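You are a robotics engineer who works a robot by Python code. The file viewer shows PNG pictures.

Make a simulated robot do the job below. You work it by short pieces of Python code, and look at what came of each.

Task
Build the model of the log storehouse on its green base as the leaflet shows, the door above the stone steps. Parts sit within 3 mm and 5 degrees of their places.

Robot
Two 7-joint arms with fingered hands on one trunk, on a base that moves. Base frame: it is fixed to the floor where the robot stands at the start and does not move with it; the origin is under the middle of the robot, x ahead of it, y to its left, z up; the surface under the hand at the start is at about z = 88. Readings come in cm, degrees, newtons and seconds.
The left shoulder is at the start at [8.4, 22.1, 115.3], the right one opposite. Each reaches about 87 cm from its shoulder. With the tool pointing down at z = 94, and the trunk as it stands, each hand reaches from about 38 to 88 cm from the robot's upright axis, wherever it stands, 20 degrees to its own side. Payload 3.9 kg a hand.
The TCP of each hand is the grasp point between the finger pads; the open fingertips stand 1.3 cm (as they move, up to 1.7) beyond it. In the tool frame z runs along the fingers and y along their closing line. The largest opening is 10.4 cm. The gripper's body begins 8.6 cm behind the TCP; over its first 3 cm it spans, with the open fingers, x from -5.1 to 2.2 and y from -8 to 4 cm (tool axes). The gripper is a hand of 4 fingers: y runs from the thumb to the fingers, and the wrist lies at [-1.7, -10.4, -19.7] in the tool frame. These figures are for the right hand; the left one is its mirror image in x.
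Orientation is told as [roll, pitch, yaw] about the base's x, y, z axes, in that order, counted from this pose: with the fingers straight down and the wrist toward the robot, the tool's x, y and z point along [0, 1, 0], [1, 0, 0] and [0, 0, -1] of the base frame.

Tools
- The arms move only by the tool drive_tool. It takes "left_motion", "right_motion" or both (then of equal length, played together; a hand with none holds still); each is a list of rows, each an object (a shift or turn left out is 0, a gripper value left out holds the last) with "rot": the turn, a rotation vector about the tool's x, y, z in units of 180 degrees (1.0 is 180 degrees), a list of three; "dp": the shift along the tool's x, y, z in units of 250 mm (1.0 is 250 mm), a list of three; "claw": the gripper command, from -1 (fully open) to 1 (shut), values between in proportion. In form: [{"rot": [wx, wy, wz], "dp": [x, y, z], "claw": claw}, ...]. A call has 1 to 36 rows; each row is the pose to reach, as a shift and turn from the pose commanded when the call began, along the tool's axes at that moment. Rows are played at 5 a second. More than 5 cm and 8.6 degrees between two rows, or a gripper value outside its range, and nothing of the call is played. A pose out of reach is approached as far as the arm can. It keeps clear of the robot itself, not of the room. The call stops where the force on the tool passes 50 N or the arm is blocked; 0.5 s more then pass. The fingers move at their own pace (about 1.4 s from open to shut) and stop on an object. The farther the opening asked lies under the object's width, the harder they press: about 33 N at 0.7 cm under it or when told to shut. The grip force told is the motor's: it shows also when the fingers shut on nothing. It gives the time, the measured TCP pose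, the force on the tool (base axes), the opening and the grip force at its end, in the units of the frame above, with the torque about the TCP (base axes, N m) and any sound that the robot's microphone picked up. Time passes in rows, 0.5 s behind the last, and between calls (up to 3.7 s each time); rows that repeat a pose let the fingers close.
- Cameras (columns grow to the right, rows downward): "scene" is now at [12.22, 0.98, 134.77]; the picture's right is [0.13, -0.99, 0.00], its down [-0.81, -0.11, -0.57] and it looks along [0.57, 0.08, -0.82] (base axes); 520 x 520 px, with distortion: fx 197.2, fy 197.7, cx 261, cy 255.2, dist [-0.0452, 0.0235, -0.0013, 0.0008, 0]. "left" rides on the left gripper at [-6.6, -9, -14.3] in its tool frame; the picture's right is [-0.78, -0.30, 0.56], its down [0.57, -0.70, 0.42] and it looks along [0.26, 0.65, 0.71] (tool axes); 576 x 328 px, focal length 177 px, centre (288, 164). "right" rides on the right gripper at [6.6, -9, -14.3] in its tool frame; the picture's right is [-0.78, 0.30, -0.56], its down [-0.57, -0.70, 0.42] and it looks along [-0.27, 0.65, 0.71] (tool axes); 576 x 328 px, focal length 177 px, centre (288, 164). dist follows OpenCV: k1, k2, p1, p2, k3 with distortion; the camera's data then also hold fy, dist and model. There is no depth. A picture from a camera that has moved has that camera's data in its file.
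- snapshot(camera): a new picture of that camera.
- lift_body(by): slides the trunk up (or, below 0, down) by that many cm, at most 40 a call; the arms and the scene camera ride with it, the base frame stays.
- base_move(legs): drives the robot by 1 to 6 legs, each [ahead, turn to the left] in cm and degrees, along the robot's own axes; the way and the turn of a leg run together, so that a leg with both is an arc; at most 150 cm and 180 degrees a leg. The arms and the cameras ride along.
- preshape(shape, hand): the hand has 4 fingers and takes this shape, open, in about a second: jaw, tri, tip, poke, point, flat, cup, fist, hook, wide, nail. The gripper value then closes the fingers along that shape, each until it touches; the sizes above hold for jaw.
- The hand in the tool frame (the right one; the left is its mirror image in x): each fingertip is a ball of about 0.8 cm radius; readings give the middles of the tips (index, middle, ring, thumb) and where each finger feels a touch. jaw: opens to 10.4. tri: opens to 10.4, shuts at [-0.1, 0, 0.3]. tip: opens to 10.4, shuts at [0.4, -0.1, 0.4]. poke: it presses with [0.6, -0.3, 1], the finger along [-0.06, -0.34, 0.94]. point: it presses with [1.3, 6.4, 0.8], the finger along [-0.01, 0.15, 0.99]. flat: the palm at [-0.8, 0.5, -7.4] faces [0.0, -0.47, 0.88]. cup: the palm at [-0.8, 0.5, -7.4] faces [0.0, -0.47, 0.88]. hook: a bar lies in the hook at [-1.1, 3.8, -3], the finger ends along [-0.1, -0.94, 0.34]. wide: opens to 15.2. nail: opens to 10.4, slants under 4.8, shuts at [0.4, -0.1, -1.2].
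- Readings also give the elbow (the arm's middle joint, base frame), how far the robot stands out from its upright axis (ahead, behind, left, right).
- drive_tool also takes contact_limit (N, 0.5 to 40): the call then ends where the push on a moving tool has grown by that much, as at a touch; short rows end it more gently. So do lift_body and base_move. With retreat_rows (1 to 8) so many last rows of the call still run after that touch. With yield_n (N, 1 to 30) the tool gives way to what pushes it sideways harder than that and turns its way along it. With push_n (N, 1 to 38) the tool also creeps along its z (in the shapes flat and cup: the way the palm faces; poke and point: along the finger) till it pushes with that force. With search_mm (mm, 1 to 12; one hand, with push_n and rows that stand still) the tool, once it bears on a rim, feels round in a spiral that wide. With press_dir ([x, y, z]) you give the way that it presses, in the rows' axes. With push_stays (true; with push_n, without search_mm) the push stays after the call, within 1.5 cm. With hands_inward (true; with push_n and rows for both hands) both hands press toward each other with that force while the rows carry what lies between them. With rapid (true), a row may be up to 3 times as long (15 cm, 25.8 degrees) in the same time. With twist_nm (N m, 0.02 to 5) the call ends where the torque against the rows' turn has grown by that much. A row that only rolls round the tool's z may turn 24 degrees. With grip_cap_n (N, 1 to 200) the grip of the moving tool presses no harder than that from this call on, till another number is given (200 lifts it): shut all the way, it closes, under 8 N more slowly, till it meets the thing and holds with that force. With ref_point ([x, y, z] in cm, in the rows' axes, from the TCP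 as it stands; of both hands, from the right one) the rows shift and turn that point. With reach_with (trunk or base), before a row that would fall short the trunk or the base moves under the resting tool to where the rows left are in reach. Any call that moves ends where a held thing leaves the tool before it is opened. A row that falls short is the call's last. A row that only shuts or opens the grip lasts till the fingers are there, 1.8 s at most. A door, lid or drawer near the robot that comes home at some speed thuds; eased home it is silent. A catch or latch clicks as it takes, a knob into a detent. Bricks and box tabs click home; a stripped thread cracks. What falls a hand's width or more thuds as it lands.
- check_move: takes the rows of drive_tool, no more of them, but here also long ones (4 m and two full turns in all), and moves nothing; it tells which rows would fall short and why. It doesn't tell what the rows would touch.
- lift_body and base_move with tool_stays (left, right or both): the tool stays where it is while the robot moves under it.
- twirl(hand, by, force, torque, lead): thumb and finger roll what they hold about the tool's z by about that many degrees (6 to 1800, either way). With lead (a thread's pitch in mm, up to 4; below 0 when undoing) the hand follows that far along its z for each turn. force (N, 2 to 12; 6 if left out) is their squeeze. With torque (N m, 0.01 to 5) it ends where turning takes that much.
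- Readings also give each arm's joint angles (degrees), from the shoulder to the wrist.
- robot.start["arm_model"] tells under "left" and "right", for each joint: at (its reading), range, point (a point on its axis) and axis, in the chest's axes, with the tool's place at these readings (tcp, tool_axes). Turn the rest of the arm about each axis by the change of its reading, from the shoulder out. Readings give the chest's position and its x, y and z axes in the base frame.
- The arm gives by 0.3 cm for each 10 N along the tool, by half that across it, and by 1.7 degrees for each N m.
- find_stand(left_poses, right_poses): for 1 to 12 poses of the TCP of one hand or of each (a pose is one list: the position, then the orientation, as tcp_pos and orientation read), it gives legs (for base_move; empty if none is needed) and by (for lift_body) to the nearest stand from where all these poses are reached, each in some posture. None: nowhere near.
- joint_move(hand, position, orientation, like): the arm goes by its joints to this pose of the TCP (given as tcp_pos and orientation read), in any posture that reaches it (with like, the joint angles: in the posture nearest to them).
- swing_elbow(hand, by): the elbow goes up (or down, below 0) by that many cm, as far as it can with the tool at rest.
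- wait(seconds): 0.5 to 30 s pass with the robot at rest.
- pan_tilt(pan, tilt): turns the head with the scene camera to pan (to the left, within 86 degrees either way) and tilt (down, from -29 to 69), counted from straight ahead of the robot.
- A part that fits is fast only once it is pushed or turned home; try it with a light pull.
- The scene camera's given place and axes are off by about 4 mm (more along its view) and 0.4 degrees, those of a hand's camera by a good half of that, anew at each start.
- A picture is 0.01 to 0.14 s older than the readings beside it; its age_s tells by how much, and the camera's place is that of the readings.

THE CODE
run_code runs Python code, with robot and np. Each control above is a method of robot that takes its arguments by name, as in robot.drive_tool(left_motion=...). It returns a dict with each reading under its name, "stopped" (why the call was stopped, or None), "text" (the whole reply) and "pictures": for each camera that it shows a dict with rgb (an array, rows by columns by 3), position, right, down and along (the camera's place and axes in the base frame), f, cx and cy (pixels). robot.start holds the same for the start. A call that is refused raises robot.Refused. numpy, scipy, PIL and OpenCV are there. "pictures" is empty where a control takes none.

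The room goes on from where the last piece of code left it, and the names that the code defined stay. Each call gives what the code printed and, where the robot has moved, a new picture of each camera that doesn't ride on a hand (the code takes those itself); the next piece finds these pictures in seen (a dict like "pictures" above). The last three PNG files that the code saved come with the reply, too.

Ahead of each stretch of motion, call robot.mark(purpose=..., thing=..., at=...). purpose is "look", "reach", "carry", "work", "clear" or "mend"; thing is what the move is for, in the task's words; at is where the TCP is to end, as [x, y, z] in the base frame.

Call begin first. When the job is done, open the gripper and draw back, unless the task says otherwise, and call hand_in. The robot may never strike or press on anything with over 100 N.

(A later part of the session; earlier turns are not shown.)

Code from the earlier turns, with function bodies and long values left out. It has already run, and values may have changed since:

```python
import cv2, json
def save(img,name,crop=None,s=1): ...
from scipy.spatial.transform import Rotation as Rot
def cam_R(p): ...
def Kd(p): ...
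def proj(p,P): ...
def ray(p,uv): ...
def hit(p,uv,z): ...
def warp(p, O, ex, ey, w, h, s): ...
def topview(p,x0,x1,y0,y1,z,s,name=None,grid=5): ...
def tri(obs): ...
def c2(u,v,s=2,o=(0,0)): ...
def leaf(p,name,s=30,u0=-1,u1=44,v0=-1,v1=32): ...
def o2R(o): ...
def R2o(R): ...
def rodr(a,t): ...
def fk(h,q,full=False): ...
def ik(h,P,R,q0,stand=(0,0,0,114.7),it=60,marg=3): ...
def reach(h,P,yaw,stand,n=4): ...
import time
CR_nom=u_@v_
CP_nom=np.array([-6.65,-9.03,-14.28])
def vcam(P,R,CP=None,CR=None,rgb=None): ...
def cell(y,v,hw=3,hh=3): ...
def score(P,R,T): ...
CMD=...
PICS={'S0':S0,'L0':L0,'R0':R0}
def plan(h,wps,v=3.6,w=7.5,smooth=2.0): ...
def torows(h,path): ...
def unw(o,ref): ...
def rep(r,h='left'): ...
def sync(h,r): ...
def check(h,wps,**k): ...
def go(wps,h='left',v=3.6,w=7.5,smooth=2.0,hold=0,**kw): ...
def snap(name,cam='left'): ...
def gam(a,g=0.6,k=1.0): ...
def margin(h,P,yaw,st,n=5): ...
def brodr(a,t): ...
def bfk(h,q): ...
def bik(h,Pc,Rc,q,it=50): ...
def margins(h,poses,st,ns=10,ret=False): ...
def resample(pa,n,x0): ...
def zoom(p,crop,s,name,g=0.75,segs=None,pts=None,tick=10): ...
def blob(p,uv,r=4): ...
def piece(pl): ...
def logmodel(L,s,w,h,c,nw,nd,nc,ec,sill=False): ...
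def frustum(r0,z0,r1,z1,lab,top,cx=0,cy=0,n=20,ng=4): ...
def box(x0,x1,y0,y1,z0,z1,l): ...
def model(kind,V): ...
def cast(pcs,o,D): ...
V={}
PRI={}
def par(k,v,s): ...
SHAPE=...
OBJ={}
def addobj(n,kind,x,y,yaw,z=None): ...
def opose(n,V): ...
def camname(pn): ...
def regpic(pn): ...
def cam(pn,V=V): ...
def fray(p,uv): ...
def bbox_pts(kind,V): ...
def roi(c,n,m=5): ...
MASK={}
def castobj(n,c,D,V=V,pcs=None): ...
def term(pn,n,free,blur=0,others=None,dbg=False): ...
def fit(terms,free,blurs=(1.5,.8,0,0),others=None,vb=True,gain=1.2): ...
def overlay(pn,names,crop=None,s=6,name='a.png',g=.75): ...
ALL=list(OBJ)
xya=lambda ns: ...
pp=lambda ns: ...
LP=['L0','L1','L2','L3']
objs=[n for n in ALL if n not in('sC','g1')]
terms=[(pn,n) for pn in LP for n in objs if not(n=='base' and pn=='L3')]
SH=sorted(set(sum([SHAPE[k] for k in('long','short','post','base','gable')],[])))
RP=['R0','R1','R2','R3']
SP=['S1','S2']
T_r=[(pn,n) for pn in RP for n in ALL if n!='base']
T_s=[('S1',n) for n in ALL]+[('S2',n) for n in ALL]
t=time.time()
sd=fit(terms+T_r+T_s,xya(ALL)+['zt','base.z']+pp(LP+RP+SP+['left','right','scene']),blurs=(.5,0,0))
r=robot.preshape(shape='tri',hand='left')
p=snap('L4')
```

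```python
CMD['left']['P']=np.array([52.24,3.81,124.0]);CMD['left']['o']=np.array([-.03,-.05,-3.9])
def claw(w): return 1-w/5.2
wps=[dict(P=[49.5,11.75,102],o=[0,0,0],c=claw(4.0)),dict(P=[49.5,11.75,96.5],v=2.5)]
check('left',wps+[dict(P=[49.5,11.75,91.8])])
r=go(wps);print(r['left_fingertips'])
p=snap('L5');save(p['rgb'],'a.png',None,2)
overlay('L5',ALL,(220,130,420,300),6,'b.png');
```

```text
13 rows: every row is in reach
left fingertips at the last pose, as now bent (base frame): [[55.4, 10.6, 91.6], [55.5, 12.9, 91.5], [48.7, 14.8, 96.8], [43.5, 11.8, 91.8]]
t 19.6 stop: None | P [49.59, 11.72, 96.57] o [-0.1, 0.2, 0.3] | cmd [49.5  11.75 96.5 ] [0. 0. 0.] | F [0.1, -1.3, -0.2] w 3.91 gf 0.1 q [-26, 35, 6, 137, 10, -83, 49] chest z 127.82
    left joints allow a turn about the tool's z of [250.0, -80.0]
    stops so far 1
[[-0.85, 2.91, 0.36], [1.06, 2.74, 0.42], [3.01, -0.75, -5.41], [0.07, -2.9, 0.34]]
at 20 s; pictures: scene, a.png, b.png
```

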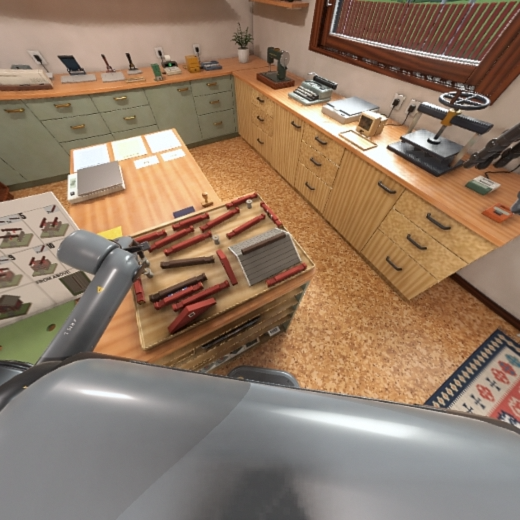

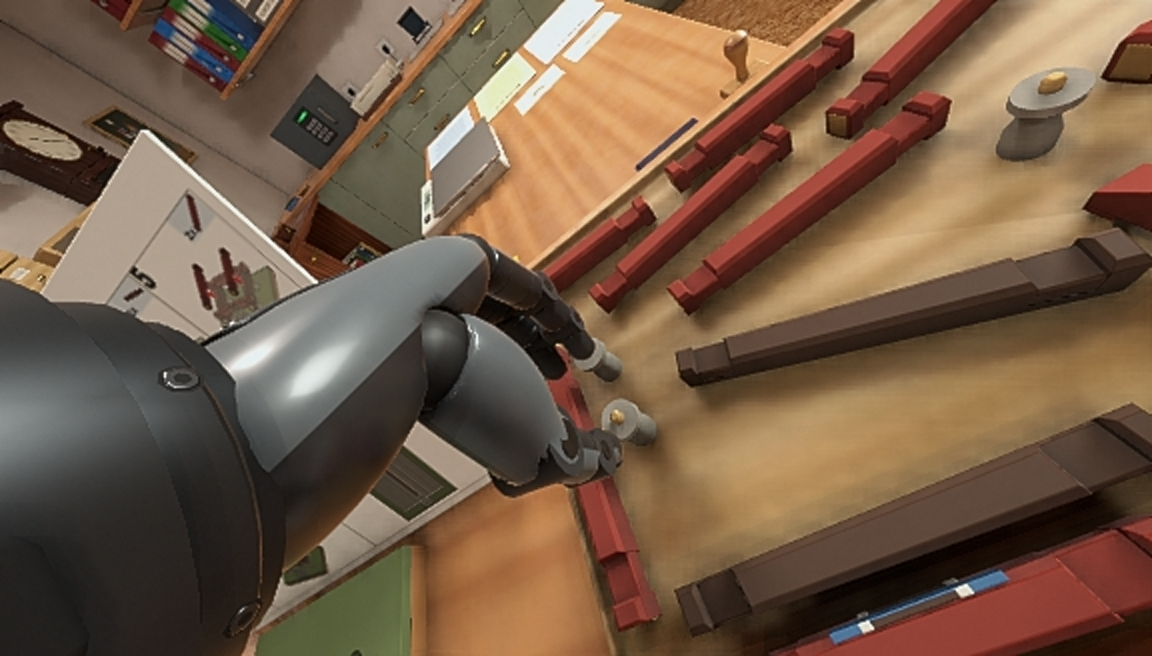

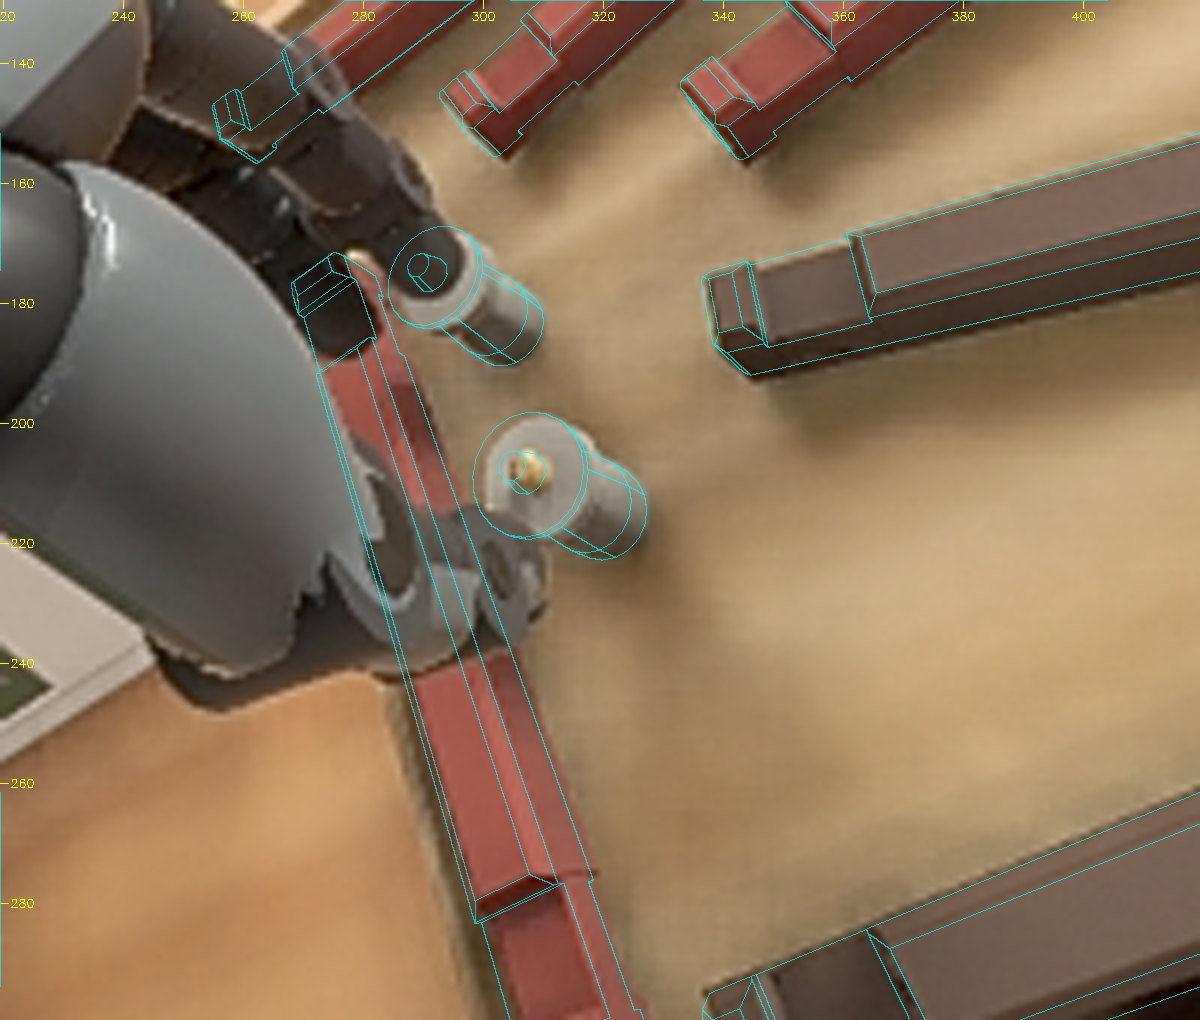

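```python
def tcpT(pn):
    p=PICS[pn];rd=p['read'];return np.array(rd['left_tcp_pos']),o2R(rd['left_orientation'])
def handmask(pn,extra=0):
    p=PICS[pn];m=np.zeros((328,576),np.uint8)
    cv2.fillPoly(m,[(np.array([(0,278),(200,342),(400,240),(470,232),(500,252),(520,345),(560,400),(585,440),(570,492),(505,503),(420,430),(290,570),(260,656),(0,656)])/2).astype(np.int32)],1)
    c=vcam(np.zeros(3),np.eye(3));c['position']=CP_nom+np.array([V['left.%d'%i] for i in range(3)])@CR_nom;tips=np.array(p['read']['left_fingertips'])
    roots=[(240,132),(235,142),(228,150),(272,228)]
    for i,(tp,rt) in enumerate(zip(tips,roots)):
        if tp[2]<-3:continue
        uv=proj(c,tp)[0];mid=(uv+rt)/2+(np.array([7,-7]) if i<3 else np.array([3,2]))
        cv2.line(m,tuple(uv.round().astype(int)),tuple(mid.round().astype(int)),1,(19 if i<3 else 24)+extra);cv2.line(m,rt,tuple(mid.round().astype(int)),1,(27 if i<3 else 34)+extra)
    MASK[pn]=m;return m
m=handmask('L5');im=PICS['L5']['rgb'].copy();cs,_=cv2.findContours(m,cv2.RETR_LIST,cv2.CHAIN_APPROX_NONE);cv2.drawContours(im,cs,-1,(0,255,0),1)
P,R=tcpT('L5');zoom(dict(rgb=im),(220,110,350,260),6,'c.png',pts=proj(cam('L5'),P+np.array(PICS['L5']['read']['left_fingertips'])@R.T))
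T5=[('L5',n) for n in ['p1','p3','lA','lB','lC','lD','sB','sill1','sill2','d3']]
PRI['base.z']=(90.5,.5)
sd=fit([t for t in terms if t[1]!='base']+T5,xya([n for n in objs if n!='base'])+['zt']+pp(LP+['L5','left'])+SHAPE['post']+SHAPE['long']+['Ls','ss'],blurs=(.5,0,0))
print({k:round(float(V[k]),2) for k in SH+['zt']+pp(['left','L5'])});print(opose('p1',V)[1],opose('p2',V)[1],opose('p3',V)[1])
overlay('L5',['p3'],name='a.png');zoom(PICS['L5'],(485,22,560,90),14,'b.png');
```

```text
blur 0.5 err 11.8 n 60 max step 0.206 d3.a
blur 0 err 12.4 n 60 max step 0.101 d2.a
blur 0 err 12.1 n 60 max step 0.078 left.4
{'Ll': 17.92, 'Ls': 14.91, 'bf': 13.33, 'br': 10.72, 'bw': 10.93, 'c': 0.3, 'ec': 0.21, 'gL': 15.0, 'gh0': 0.93, 'gh1': 5.45, 'gt': 1.81, 'h': 2.16, 'hr': 1.02, 'hx': 4.58, 'nc': 0.22, 'nd': 0.58, 'nw': 0.95, 'pH': 3.34, 'pct': 0.1, 'phf': 0.77, 'php': 0.75, 'prc': 1.18, 'prf': 1.0, 'prn': 0.77, 'prp': 0.42, 'sl': 6.98, 'ss': 5.46, 'w': 1.79, 'zt': 89.13, 'left.0': -0.18, 'left.1': 0.15, 'left.2': 0.07, 'left.3': -0.04, 'left.4': -0.11, 'left.5': -0.02, 'L5.0': -0.07, 'L5.1': -0.01, 'L5.2': -0.03, 'L5.3': 0.05, 'L5.4': -0.09, 'L5.5': -0.06}
[49.4  11.83 92.47] [54.68 12.04 92.47] [ 51.94 -13.13  92.47]
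at 20 s; pictures: c.png, a.png, b.png
```

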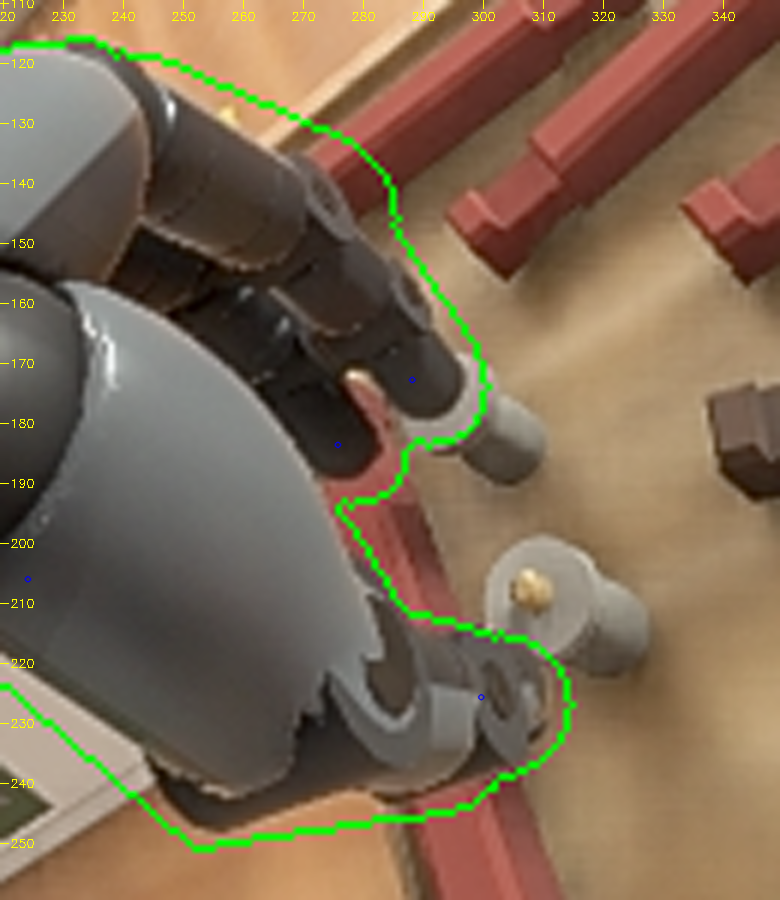

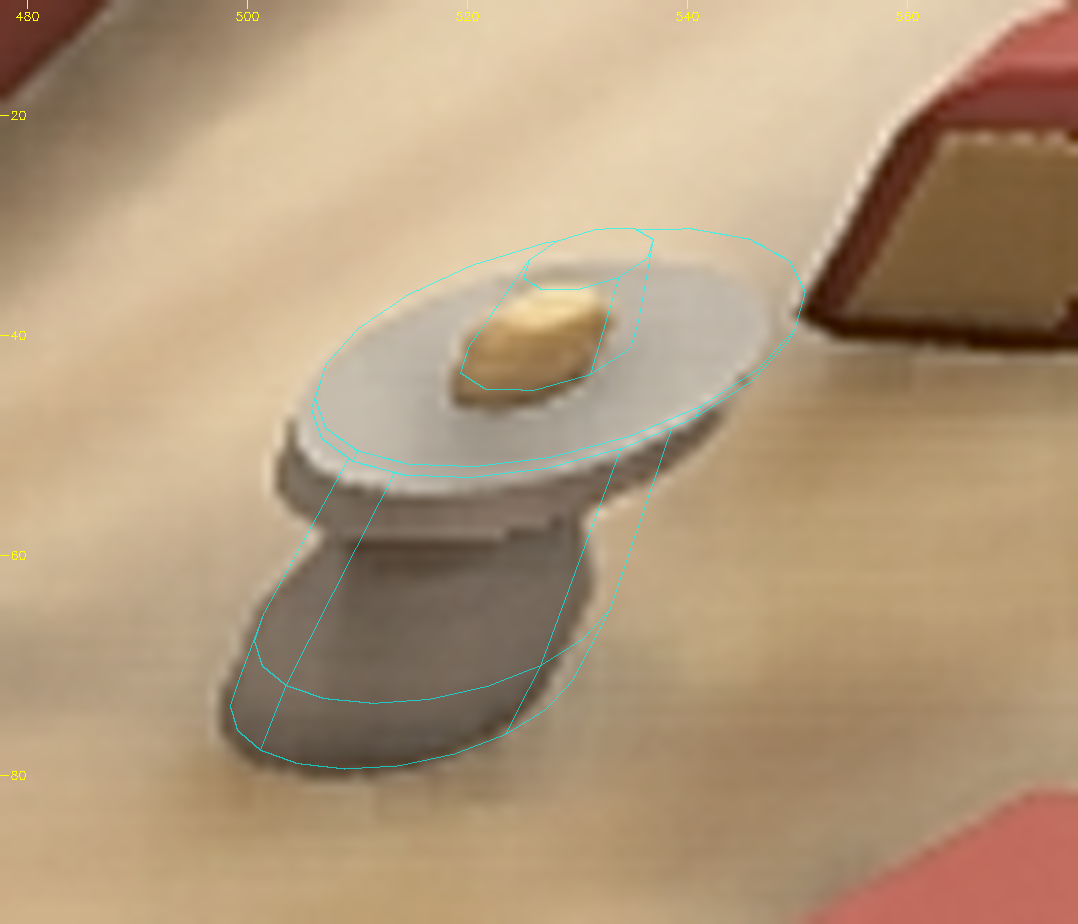

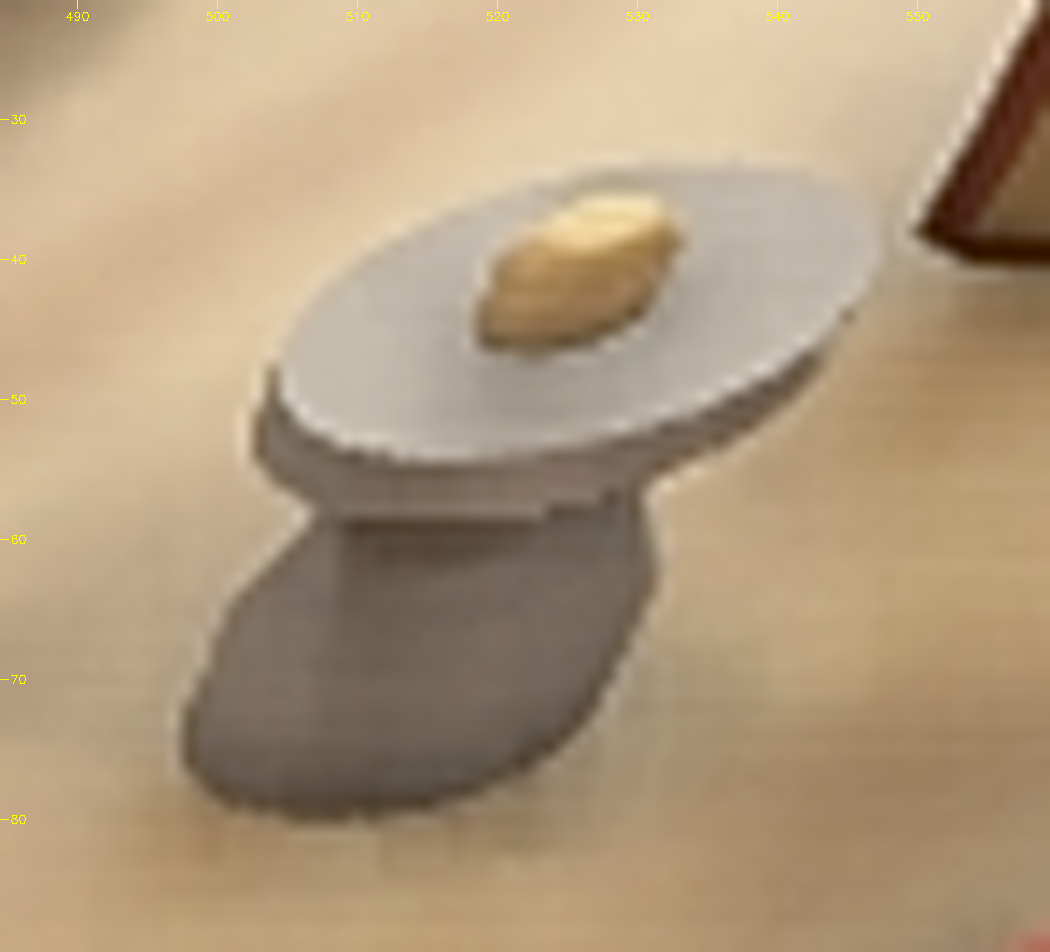

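```python
for k,v in dict(pct=.4,php=.45,prp=.33,prf=.93,phf=1.3,prn=.62,pH=3.3,prc=1.18).items():par(k,v,.15)
for k,v in dict(Ll=18,Ls=15,sl=7,ss=5.5,w=1.8).items():par(k,v,.005)
PT=[(pn,n) for pn in LP+['L5'] for n in('p1','p2','p3','p4') if (pn,n)!=('L5','p2')]
fit(PT,xya(['p1','p2','p3','p4']),blurs=(1,.5,0,0),vb=False)
fit(PT,xya(['p1','p2','p3','p4'])+SHAPE['post'],blurs=(.5,0,0,0,0,0),vb=False)
TT=[t for t in terms if t[1]!='base']+T5
sd=fit(TT,xya([n for n in objs if n!='base'])+['zt','left.f']+pp(LP+['L5','left']),blurs=(.7,.5,.3,0,0,0),gain=1.5)
sd=fit(TT,xya([n for n in objs if n!='base'])+['zt','left.f']+pp(LP+['L5','left'])+SHAPE['post']+['h','c','nw','nd','nc','ec'],blurs=(0,0),gain=1.3)
print({k:round(float(V[k]),2) for k in SH+['zt','left.f']+pp(['left','L5'])});print(opose('p1',V)[1],opose('p2',V)[1],opose('p3',V)[1])
overlay('L5',['p3'],name='a.png');overlay('L5',['p1','p2','sill1'],(280,165,370,235),12,name='b.png');overlay('L5',['lC','lD','lB','sB'],(370,5,485,100),10,name='c.png');
```

```text
blur 0.7 err 10.4 n 60 max step 0.370 left.f
blur 0.5 err 11.1 n 60 max step 0.096 d1.x
blur 0.3 err 12.2 n 60 max step 0.112 d1.x
blur 0 err 11.6 n 60 max step 0.106 sB.a
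blur 0 err 11.5 n 60 max step 0.040 d3.a
blur 0 err 11.4 n 60 max step 0.031 left.f
blur 0 err 11.4 n 60 max step 0.045 left.f
blur 0 err 11.2 n 60 max step 0.070 d2.a
{'Ll': 18.0, 'Ls': 15.0, 'bf': 13.33, 'br': 10.72, 'bw': 10.93, 'c': 0.31, 'ec': 0.19, 'gL': 15.0, 'gh0': 0.93, 'gh1': 5.45, 'gt': 1.81, 'h': 2.22, 'hr': 1.02, 'hx': 4.58, 'nc': 0.2, 'nd': 0.6, 'nw': 0.94, 'pH': 3.25, 'pct': 0.45, 'phf': 1.07, 'php': 0.63, 'prc': 1.19, 'prf': 0.99, 'prn': 0.62, 'prp': 0.39, 'sl': 7.0, 'ss': 5.5, 'w': 1.8, 'zt': 88.82, 'left.f': 0.23, 'left.0': -0.17, 'left.1': 0.01, 'left.2': 0.13, 'left.3': -0.12, 'left.4': -0.18, 'left.5': -0.06, 'L5.0': -0.06, 'L5.1': -0.0, 'L5.2': -0.04, 'L5.3': 0.01, 'L5.4': 0.02, 'L5.5': -0.08}
[49.64 11.84 92.08] [54.96 12.05 92.08] [ 52.24 -13.29  92.08]
at 20 s; pictures: a.png, b.png, c.png
```

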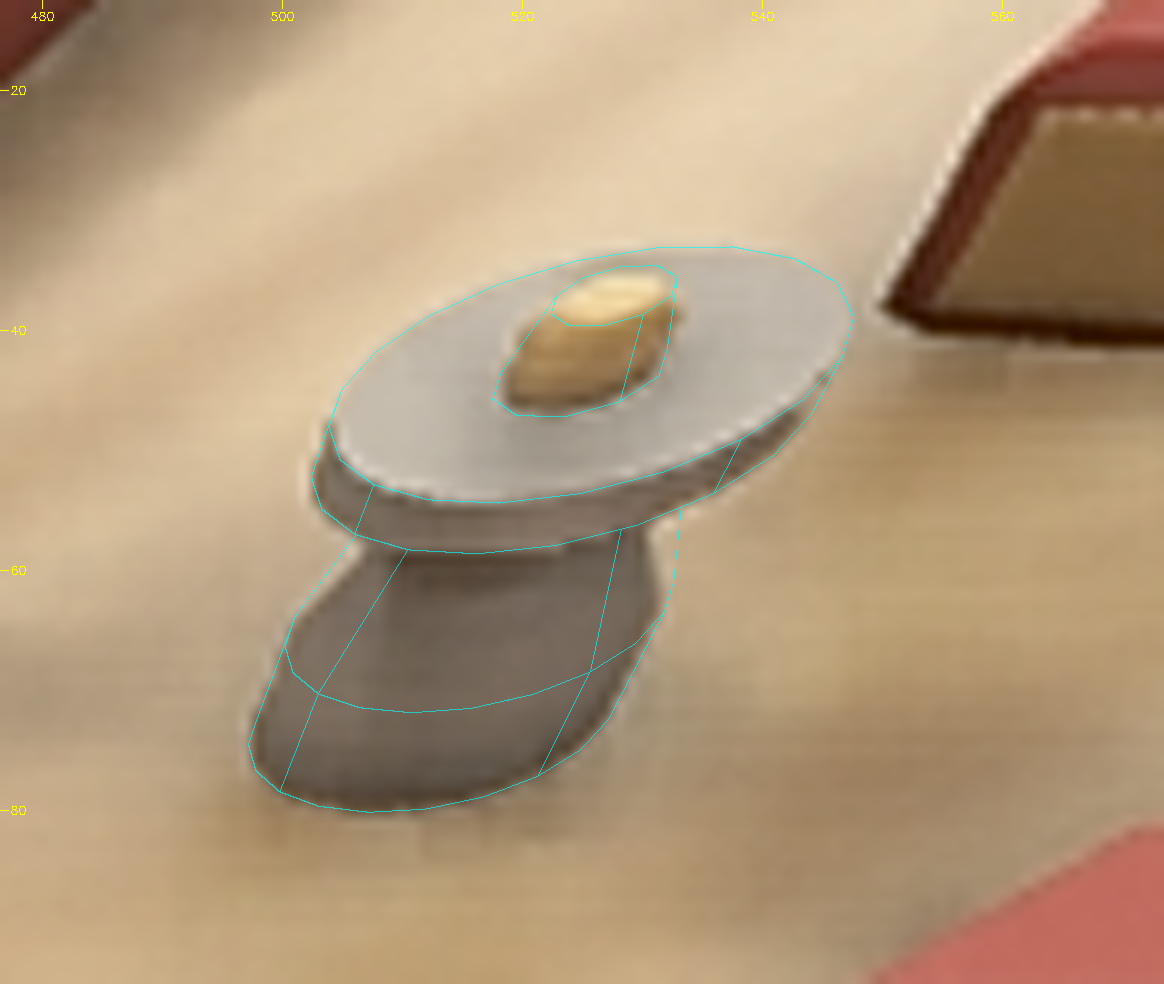

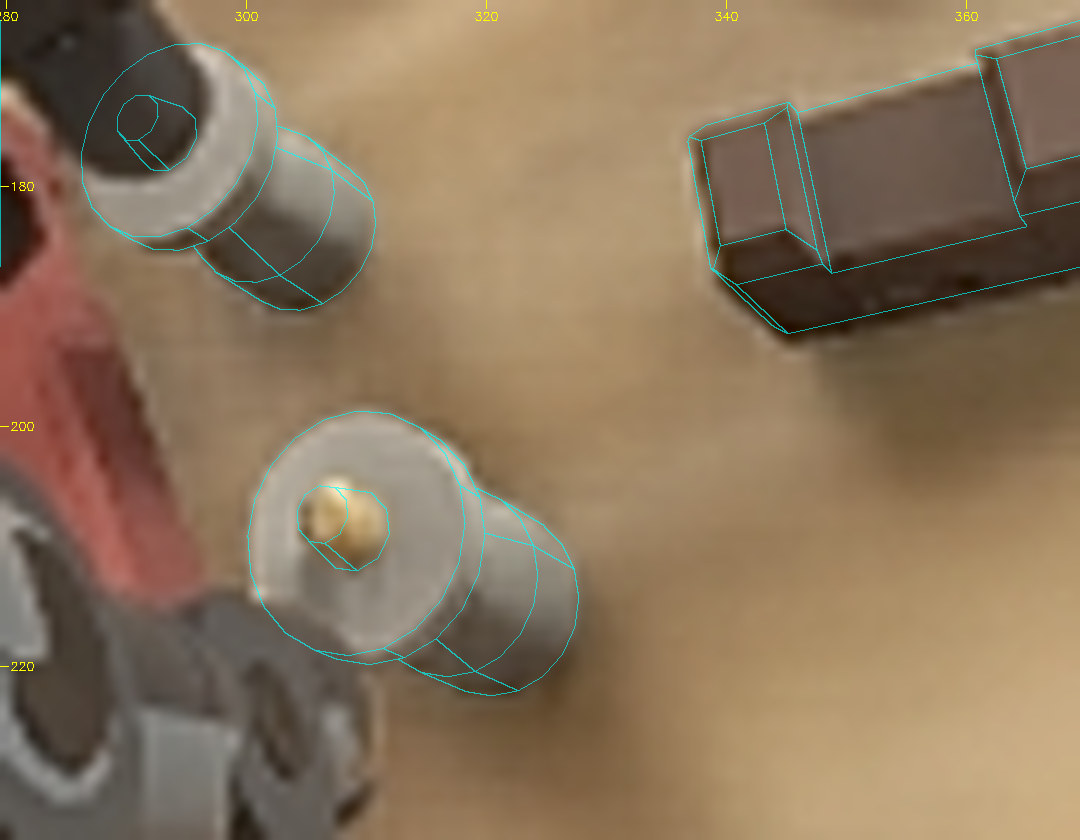

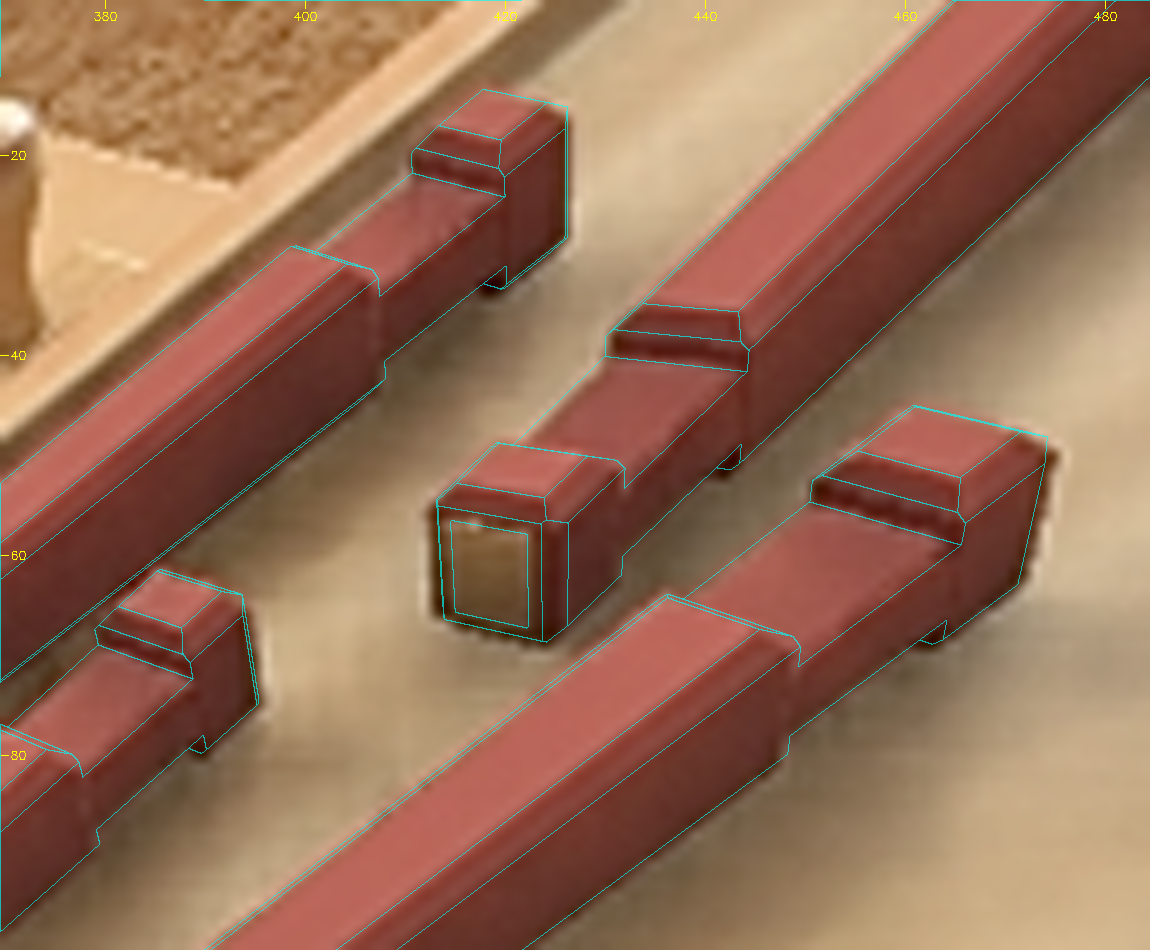

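```python
def toolcam(V=V):
    d=np.array([V['left.%d'%i] for i in range(6)]);A=Rot.from_rotvec(np.radians(d[3:])).as_matrix().T@CR_nom
    return dict(position=CP_nom+d[:3]@CR_nom,right=A[0],down=A[1],along=A[2],f=176.6+V['left.f'],cx=287.5,cy=163.5)
os_=[];Rs=[]
for n in ['K4','L1','L2','L3','L4','L5']:
    P,R=tcpT(n);os_.append(R.T@(PICS[n]['position']-P));Rs.append(cam_R(PICS[n])@R);print(n,os_[-1],np.degrees(Rot.from_matrix(Rs[-1]@CR_nom.T).as_rotvec()))
CP_nom=np.mean(os_,0);u_,_,v_=np.linalg.svd(np.mean(Rs,0));CR_nom=u_@v_;print(CP_nom,np.std(os_,0))
def ballsegs(c,X,r):
    d=X-c['position'];d/=np.linalg.norm(d);a=np.cross(d,[0,1,0]);a/=np.linalg.norm(a);b=np.cross(d,a);t=np.linspace(0,2*np.pi,25)
    uv=proj(c,X+r*(np.outer(np.cos(t),a)+np.outer(np.sin(t),b)));return [(uv[i],uv[i+1]) for i in range(0,24,2)]
for n,nm,cr in(('L5','a.png',(255,150,315,200)),('L0','b.png',(245,130,305,180))):
    tips=PICS[n]['read']['left_fingertips'] if 'read' in PICS[n] else robot.start['left_fingertips']
    zoom(PICS[n],cr,18,nm,g=.5,segs=sum([ballsegs(toolcam(),np.array(t),.8) for t in tips],[]))
zoom(PICS['L1'],(290,240,340,290),18,'c.png',g=.5,segs=ballsegs(toolcam(),np.array(robot.start['left_fingertips'][3]),.8));
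```

```text
K4 [ -6.74  -9.23 -14.2 ] [ 0.02  0.32 -0.04]
L1 [ -6.74  -9.13 -14.11] [0.19 0.23 0.04]
L2 [ -6.8   -9.04 -14.19] [-0.04  0.06  0.08]
L3 [ -6.55  -9.13 -14.28] [0.14 0.15 0.06]
L4 [ -6.68  -9.   -14.32] [0.09 0.19 0.1 ]
L5 [ -6.81  -9.17 -14.09] [-0.06  0.15 -0.14]
[ -6.72  -9.12 -14.2 ] [0.08 0.08 0.08]
at 20 s; pictures: a.png, b.png, c.png
```

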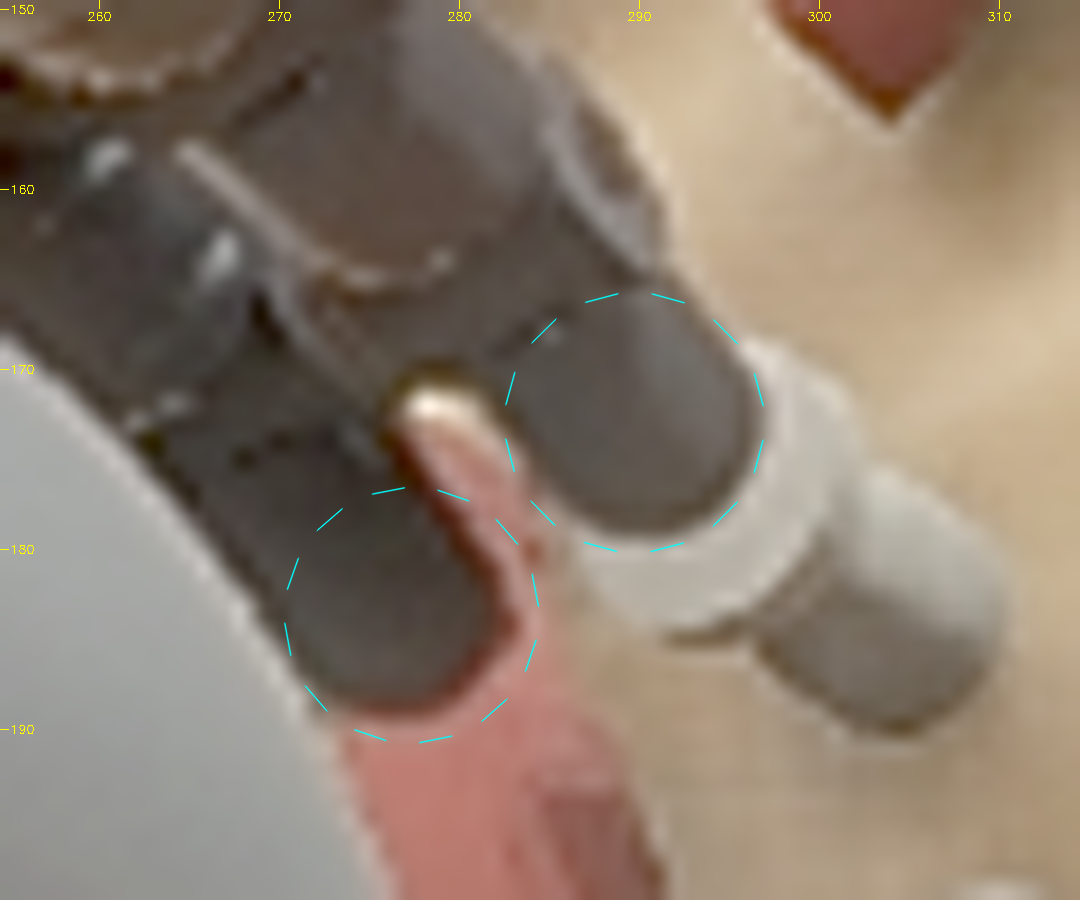

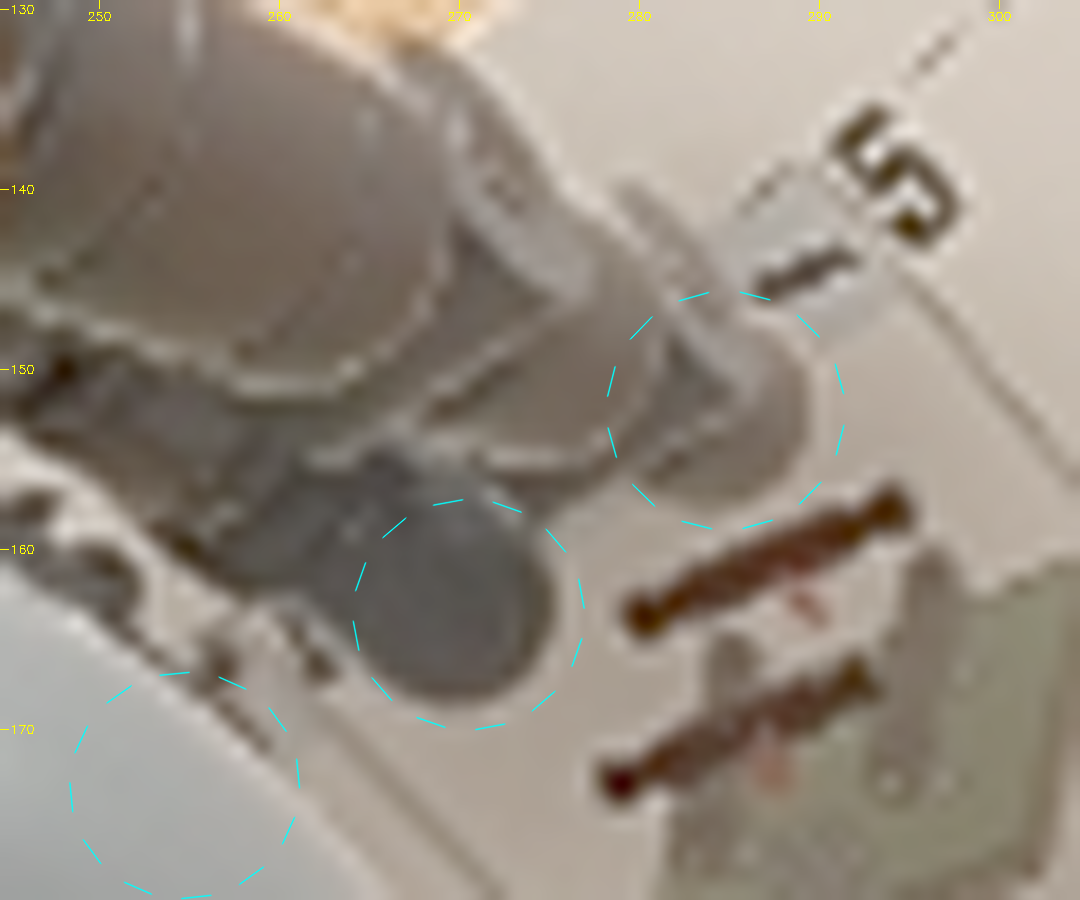

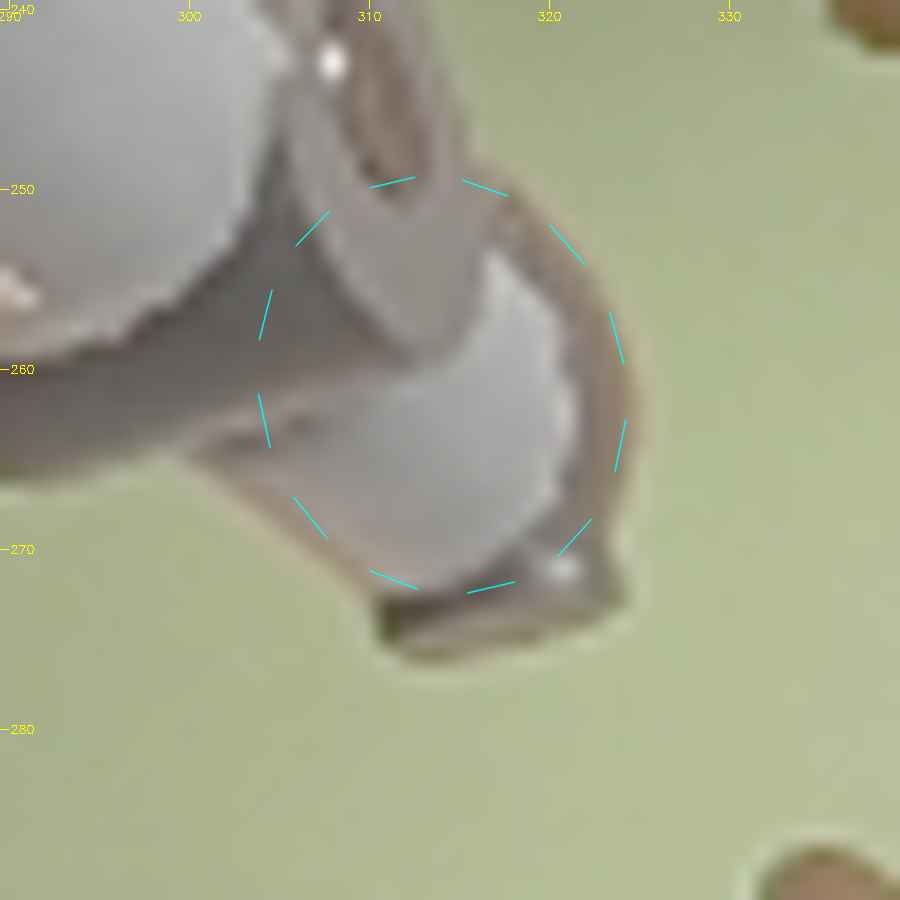

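```python
def camtcp(pn):
    p=PICS[pn];A=cam_R(p);u,_,v=np.linalg.svd(A);R=(u@v).T@CR_nom;return p['position']-R@CP_nom,R
def grip(c=1.0,cap=None,n=2,h='left',**kw):
    if cap:kw['grip_cap_n']=cap
    r=robot.drive_tool(**{h+'_motion':[dict(claw=c)]*n},**kw);CMD[h]['c']=c;rep(r,h);print('  tips',r[h+'_fingertips'][:2],r[h+'_fingertips'][3]);return r
def lsnap(n):
    p=snap(n);handmask(n);P,R=camtcp(n);print('  camtcp',P,unw(R2o(R),CMD['left']['o']),'minus cmd',P-CMD['left']['P']);return p
print(camtcp('L5')[0],R2o(camtcp('L5')[1]))
r=go([dict(P=[49.5,11.75,92.05],v=2)])
r=grip(1.0,12)
p=lsnap('L6');zoom(p,(240,140,360,260),8,'a.png');
```

```text
[49.56 11.61 96.47] [-0.06  0.17  0.11]
t 20.9 stop: None | P [49.5, 11.69, 92.14] o [-0.1, 0.2, 0.2] | cmd [49.5  11.75 92.05] [0. 0. 0.] | F [0.1, -0.7, -0.6] w 3.91 gf 0.0 q [-28, 33, 2, 132, 5, -76, 50] chest z 127.82
    left joints allow a turn about the tool's z of [250.0, -90.0]
    stops so far 1
t 23.0 stop: None | P [49.5, 11.69, 92.17] o [-0.1, 0.1, 0.3] | cmd [49.5  11.75 92.05] [0. 0. 0.] | F [-0.1, -0.4, -0.7] w 1.56 gf 11.8 q [-28, 33, 2, 132, 5, -76, 50] chest z 127.82
    left_mean force [0.04, 0.11, 0.19]
    left_touch [[-0.57, 0.98, 0.36], [0.85, 1.17, 0.35], None, [0.1, -1.08, 0.36]]
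    right_mean force [-0.11, 0.28, 0.0]
    left joints allow a turn about the tool's z of [250.0, -90.0]
    stops so far 1
  tips [[-0.78, 1.54, 0.38], [1.1, 1.46, 0.36]] [0.02, -1.73, 0.26]
  camtcp [49.55 11.56 92.17] [-0.22  0.13  0.1 ] minus cmd [ 0.05 -0.19  0.12]
at 23 s; pictures: scene, a.png
```

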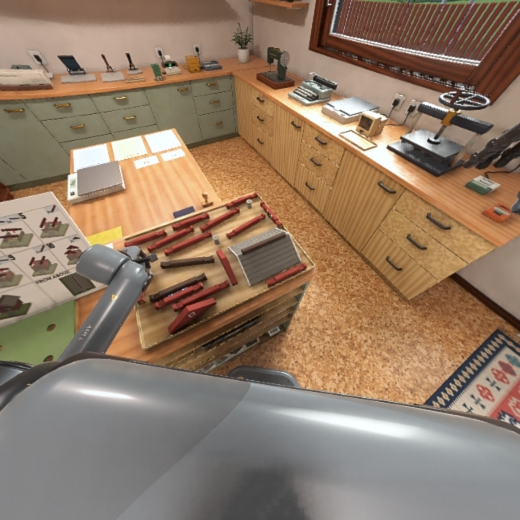

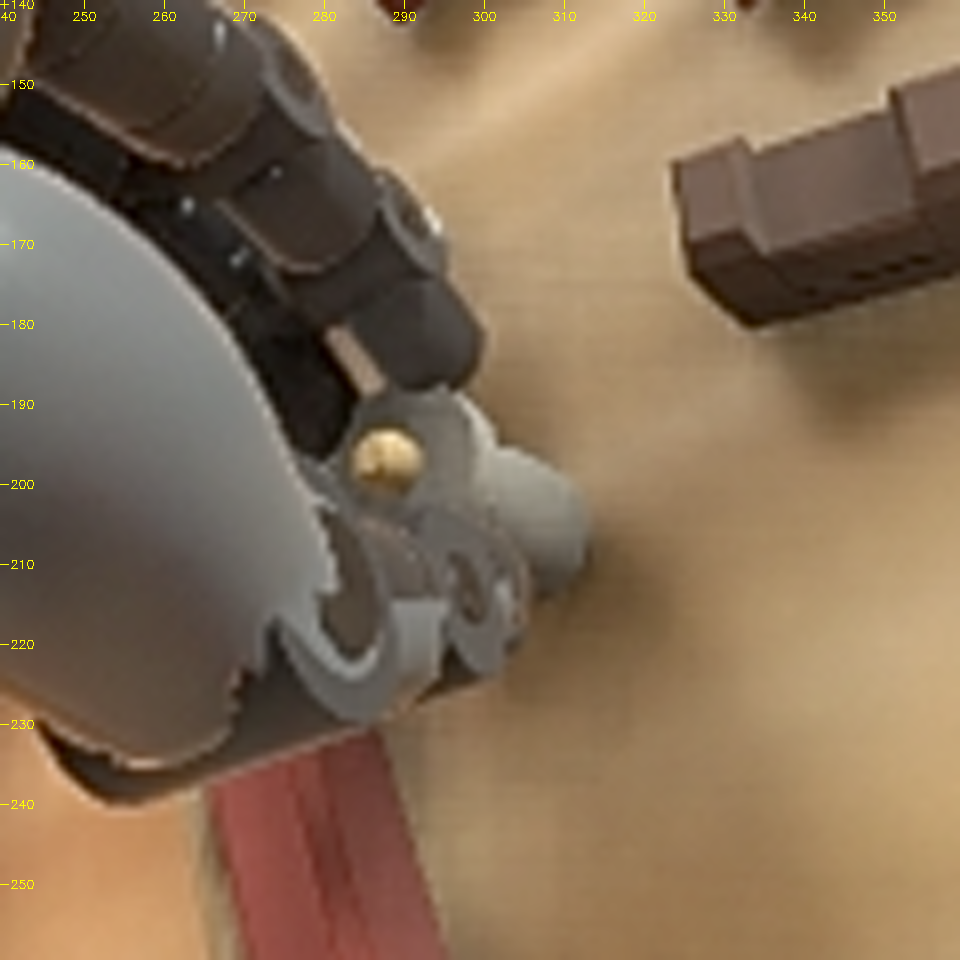

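```python
def postmask(pn):
    m=np.zeros((328,576),np.uint8)
    cv2.fillPoly(m,[np.array([(200,130),(270,138),(296,160),(300.5,181),(297,187),(290,188.5),(283,193),(279,198),(284,203),(292,202),(298,203),(304,207),(307,214),(306,223),(290,232),(250,242),(200,240)]).round().astype(np.int32)],1);MASK[pn]=m
def inhand(pn,n):
    c=cam(pn);tc=toolcam();Rt=cam_R(c).T@cam_R(tc);Pt=c['position']-Rt@tc['position'];R,t=opose(n,V)
    return Rt.T@(t-Pt),Rt.T@R,Pt,Rt
def camfit(pn,ns,blurs=(1,.5,0,0),extra=[]):
    regpic(pn);return fit([(pn,n) for n in ns],pp([pn])+extra,blurs=blurs,vb=False,gain=1.4)
print(opose('p1',V)[1])
camfit('L6',['lB','lC','sill1','sill2','sB','d3']);print([round(V[k],2) for k in pp(['L6'])])
postmask('L6');PRI['p1.r']=(0,3);PRI['p1.p']=(0,3)
sd=fit([('L6','p1')],['p1.x','p1.y','p1.r','p1.p'],blurs=(.7,.3,0,0,0,0),vb=False,others=[]);print({k:(round(V[k],2),round(s,2)) for k,s in sd.items()})
t,R,Pt,Rt=inhand('L6','p1');print('top in tool',t,'foot in tool',t+R@[0,0,-V['pH']],Pt)
overlay('L6',['p1'],(265,170,325,225),16,'a.png');
```

```text
[49.64 11.84 92.08]
[np.float64(0.01), np.float64(0.04), np.float64(0.0), np.float64(-0.05), np.float64(-0.17), np.float64(-0.01)]
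{'p1.x': (np.float64(49.68), np.float64(0.02)), 'p1.y': (np.float64(11.78), np.float64(0.01)), 'p1.r': (np.float64(0.6), np.float64(0.52)), 'p1.p': (np.float64(0.77), np.float64(0.74))}
top in tool [0.16 0.15 0.1 ] foot in tool [0.2  0.11 3.35] [49.53 11.63 92.18]
at 23 s; pictures: a.png
```

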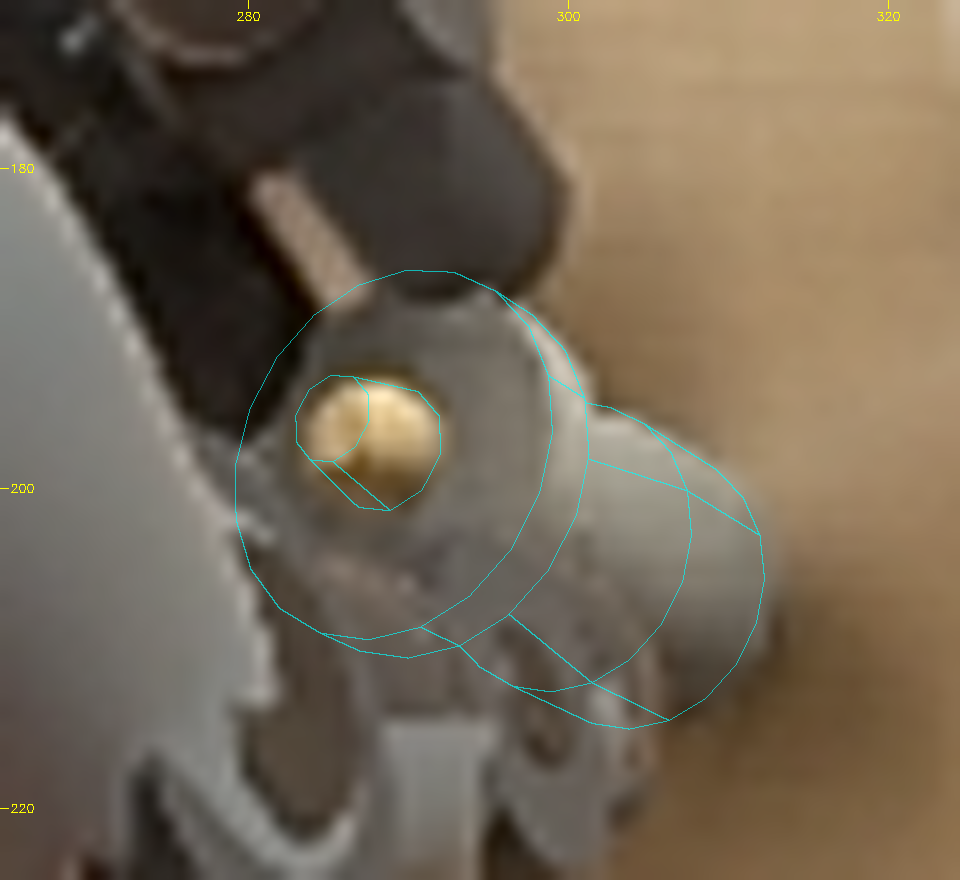

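```python
OBJ['p1']['off']=True
robot.mark(purpose='carry',thing='stone post to the rear left hole',at=[44.6,50.1,93])
wps=[dict(P=[49.5,11.75,99.5],v=3),dict(P=[44.6,50.1,100]),dict(P=[44.6,50.1,96.0],v=2)]
check('left',wps)
r=go(wps);print(r['left_fingertips'])
p=lsnap('L7');save(p['rgb'],'a.png',None,2);overlay('L7',['base'],name='b.png');
```

```text
18 rows: every row is in reach
left fingertips at the last pose, as now bent (base frame): [[46.0, 49.4, 95.6], [46.0, 51.3, 95.6], [43.8, 53.2, 102.1], [42.8, 50.1, 95.7]]
t 27.1 stop: None | P [44.51, 49.99, 96.17] o [0.0, 0.0, 0.1] | cmd [44.6 50.1 96. ] [0. 0. 0.] | F [-0.5, -0.5, -0.6] w 1.4 gf 11.6 q [-48, 27, 59, 112, 62, -64, -10] chest z 127.87
    left_touch [[-0.64, 1.02, 0.46], [0.8, 1.12, 0.36], None, [0.06, -1.13, 0.36]]
    left joints allow a turn about the tool's z of [170.0, -230.0]
    stops so far 1
[[-0.78, 1.54, 0.38], [1.1, 1.46, 0.36], [2.96, -0.41, -6.41], [0.02, -1.73, 0.26]]
  camtcp [44.63 49.95 96.07] [ 0.08 -0.04  0.03] minus cmd [ 0.03 -0.15  0.07]
at 27 s; pictures: scene, a.png, b.png
```

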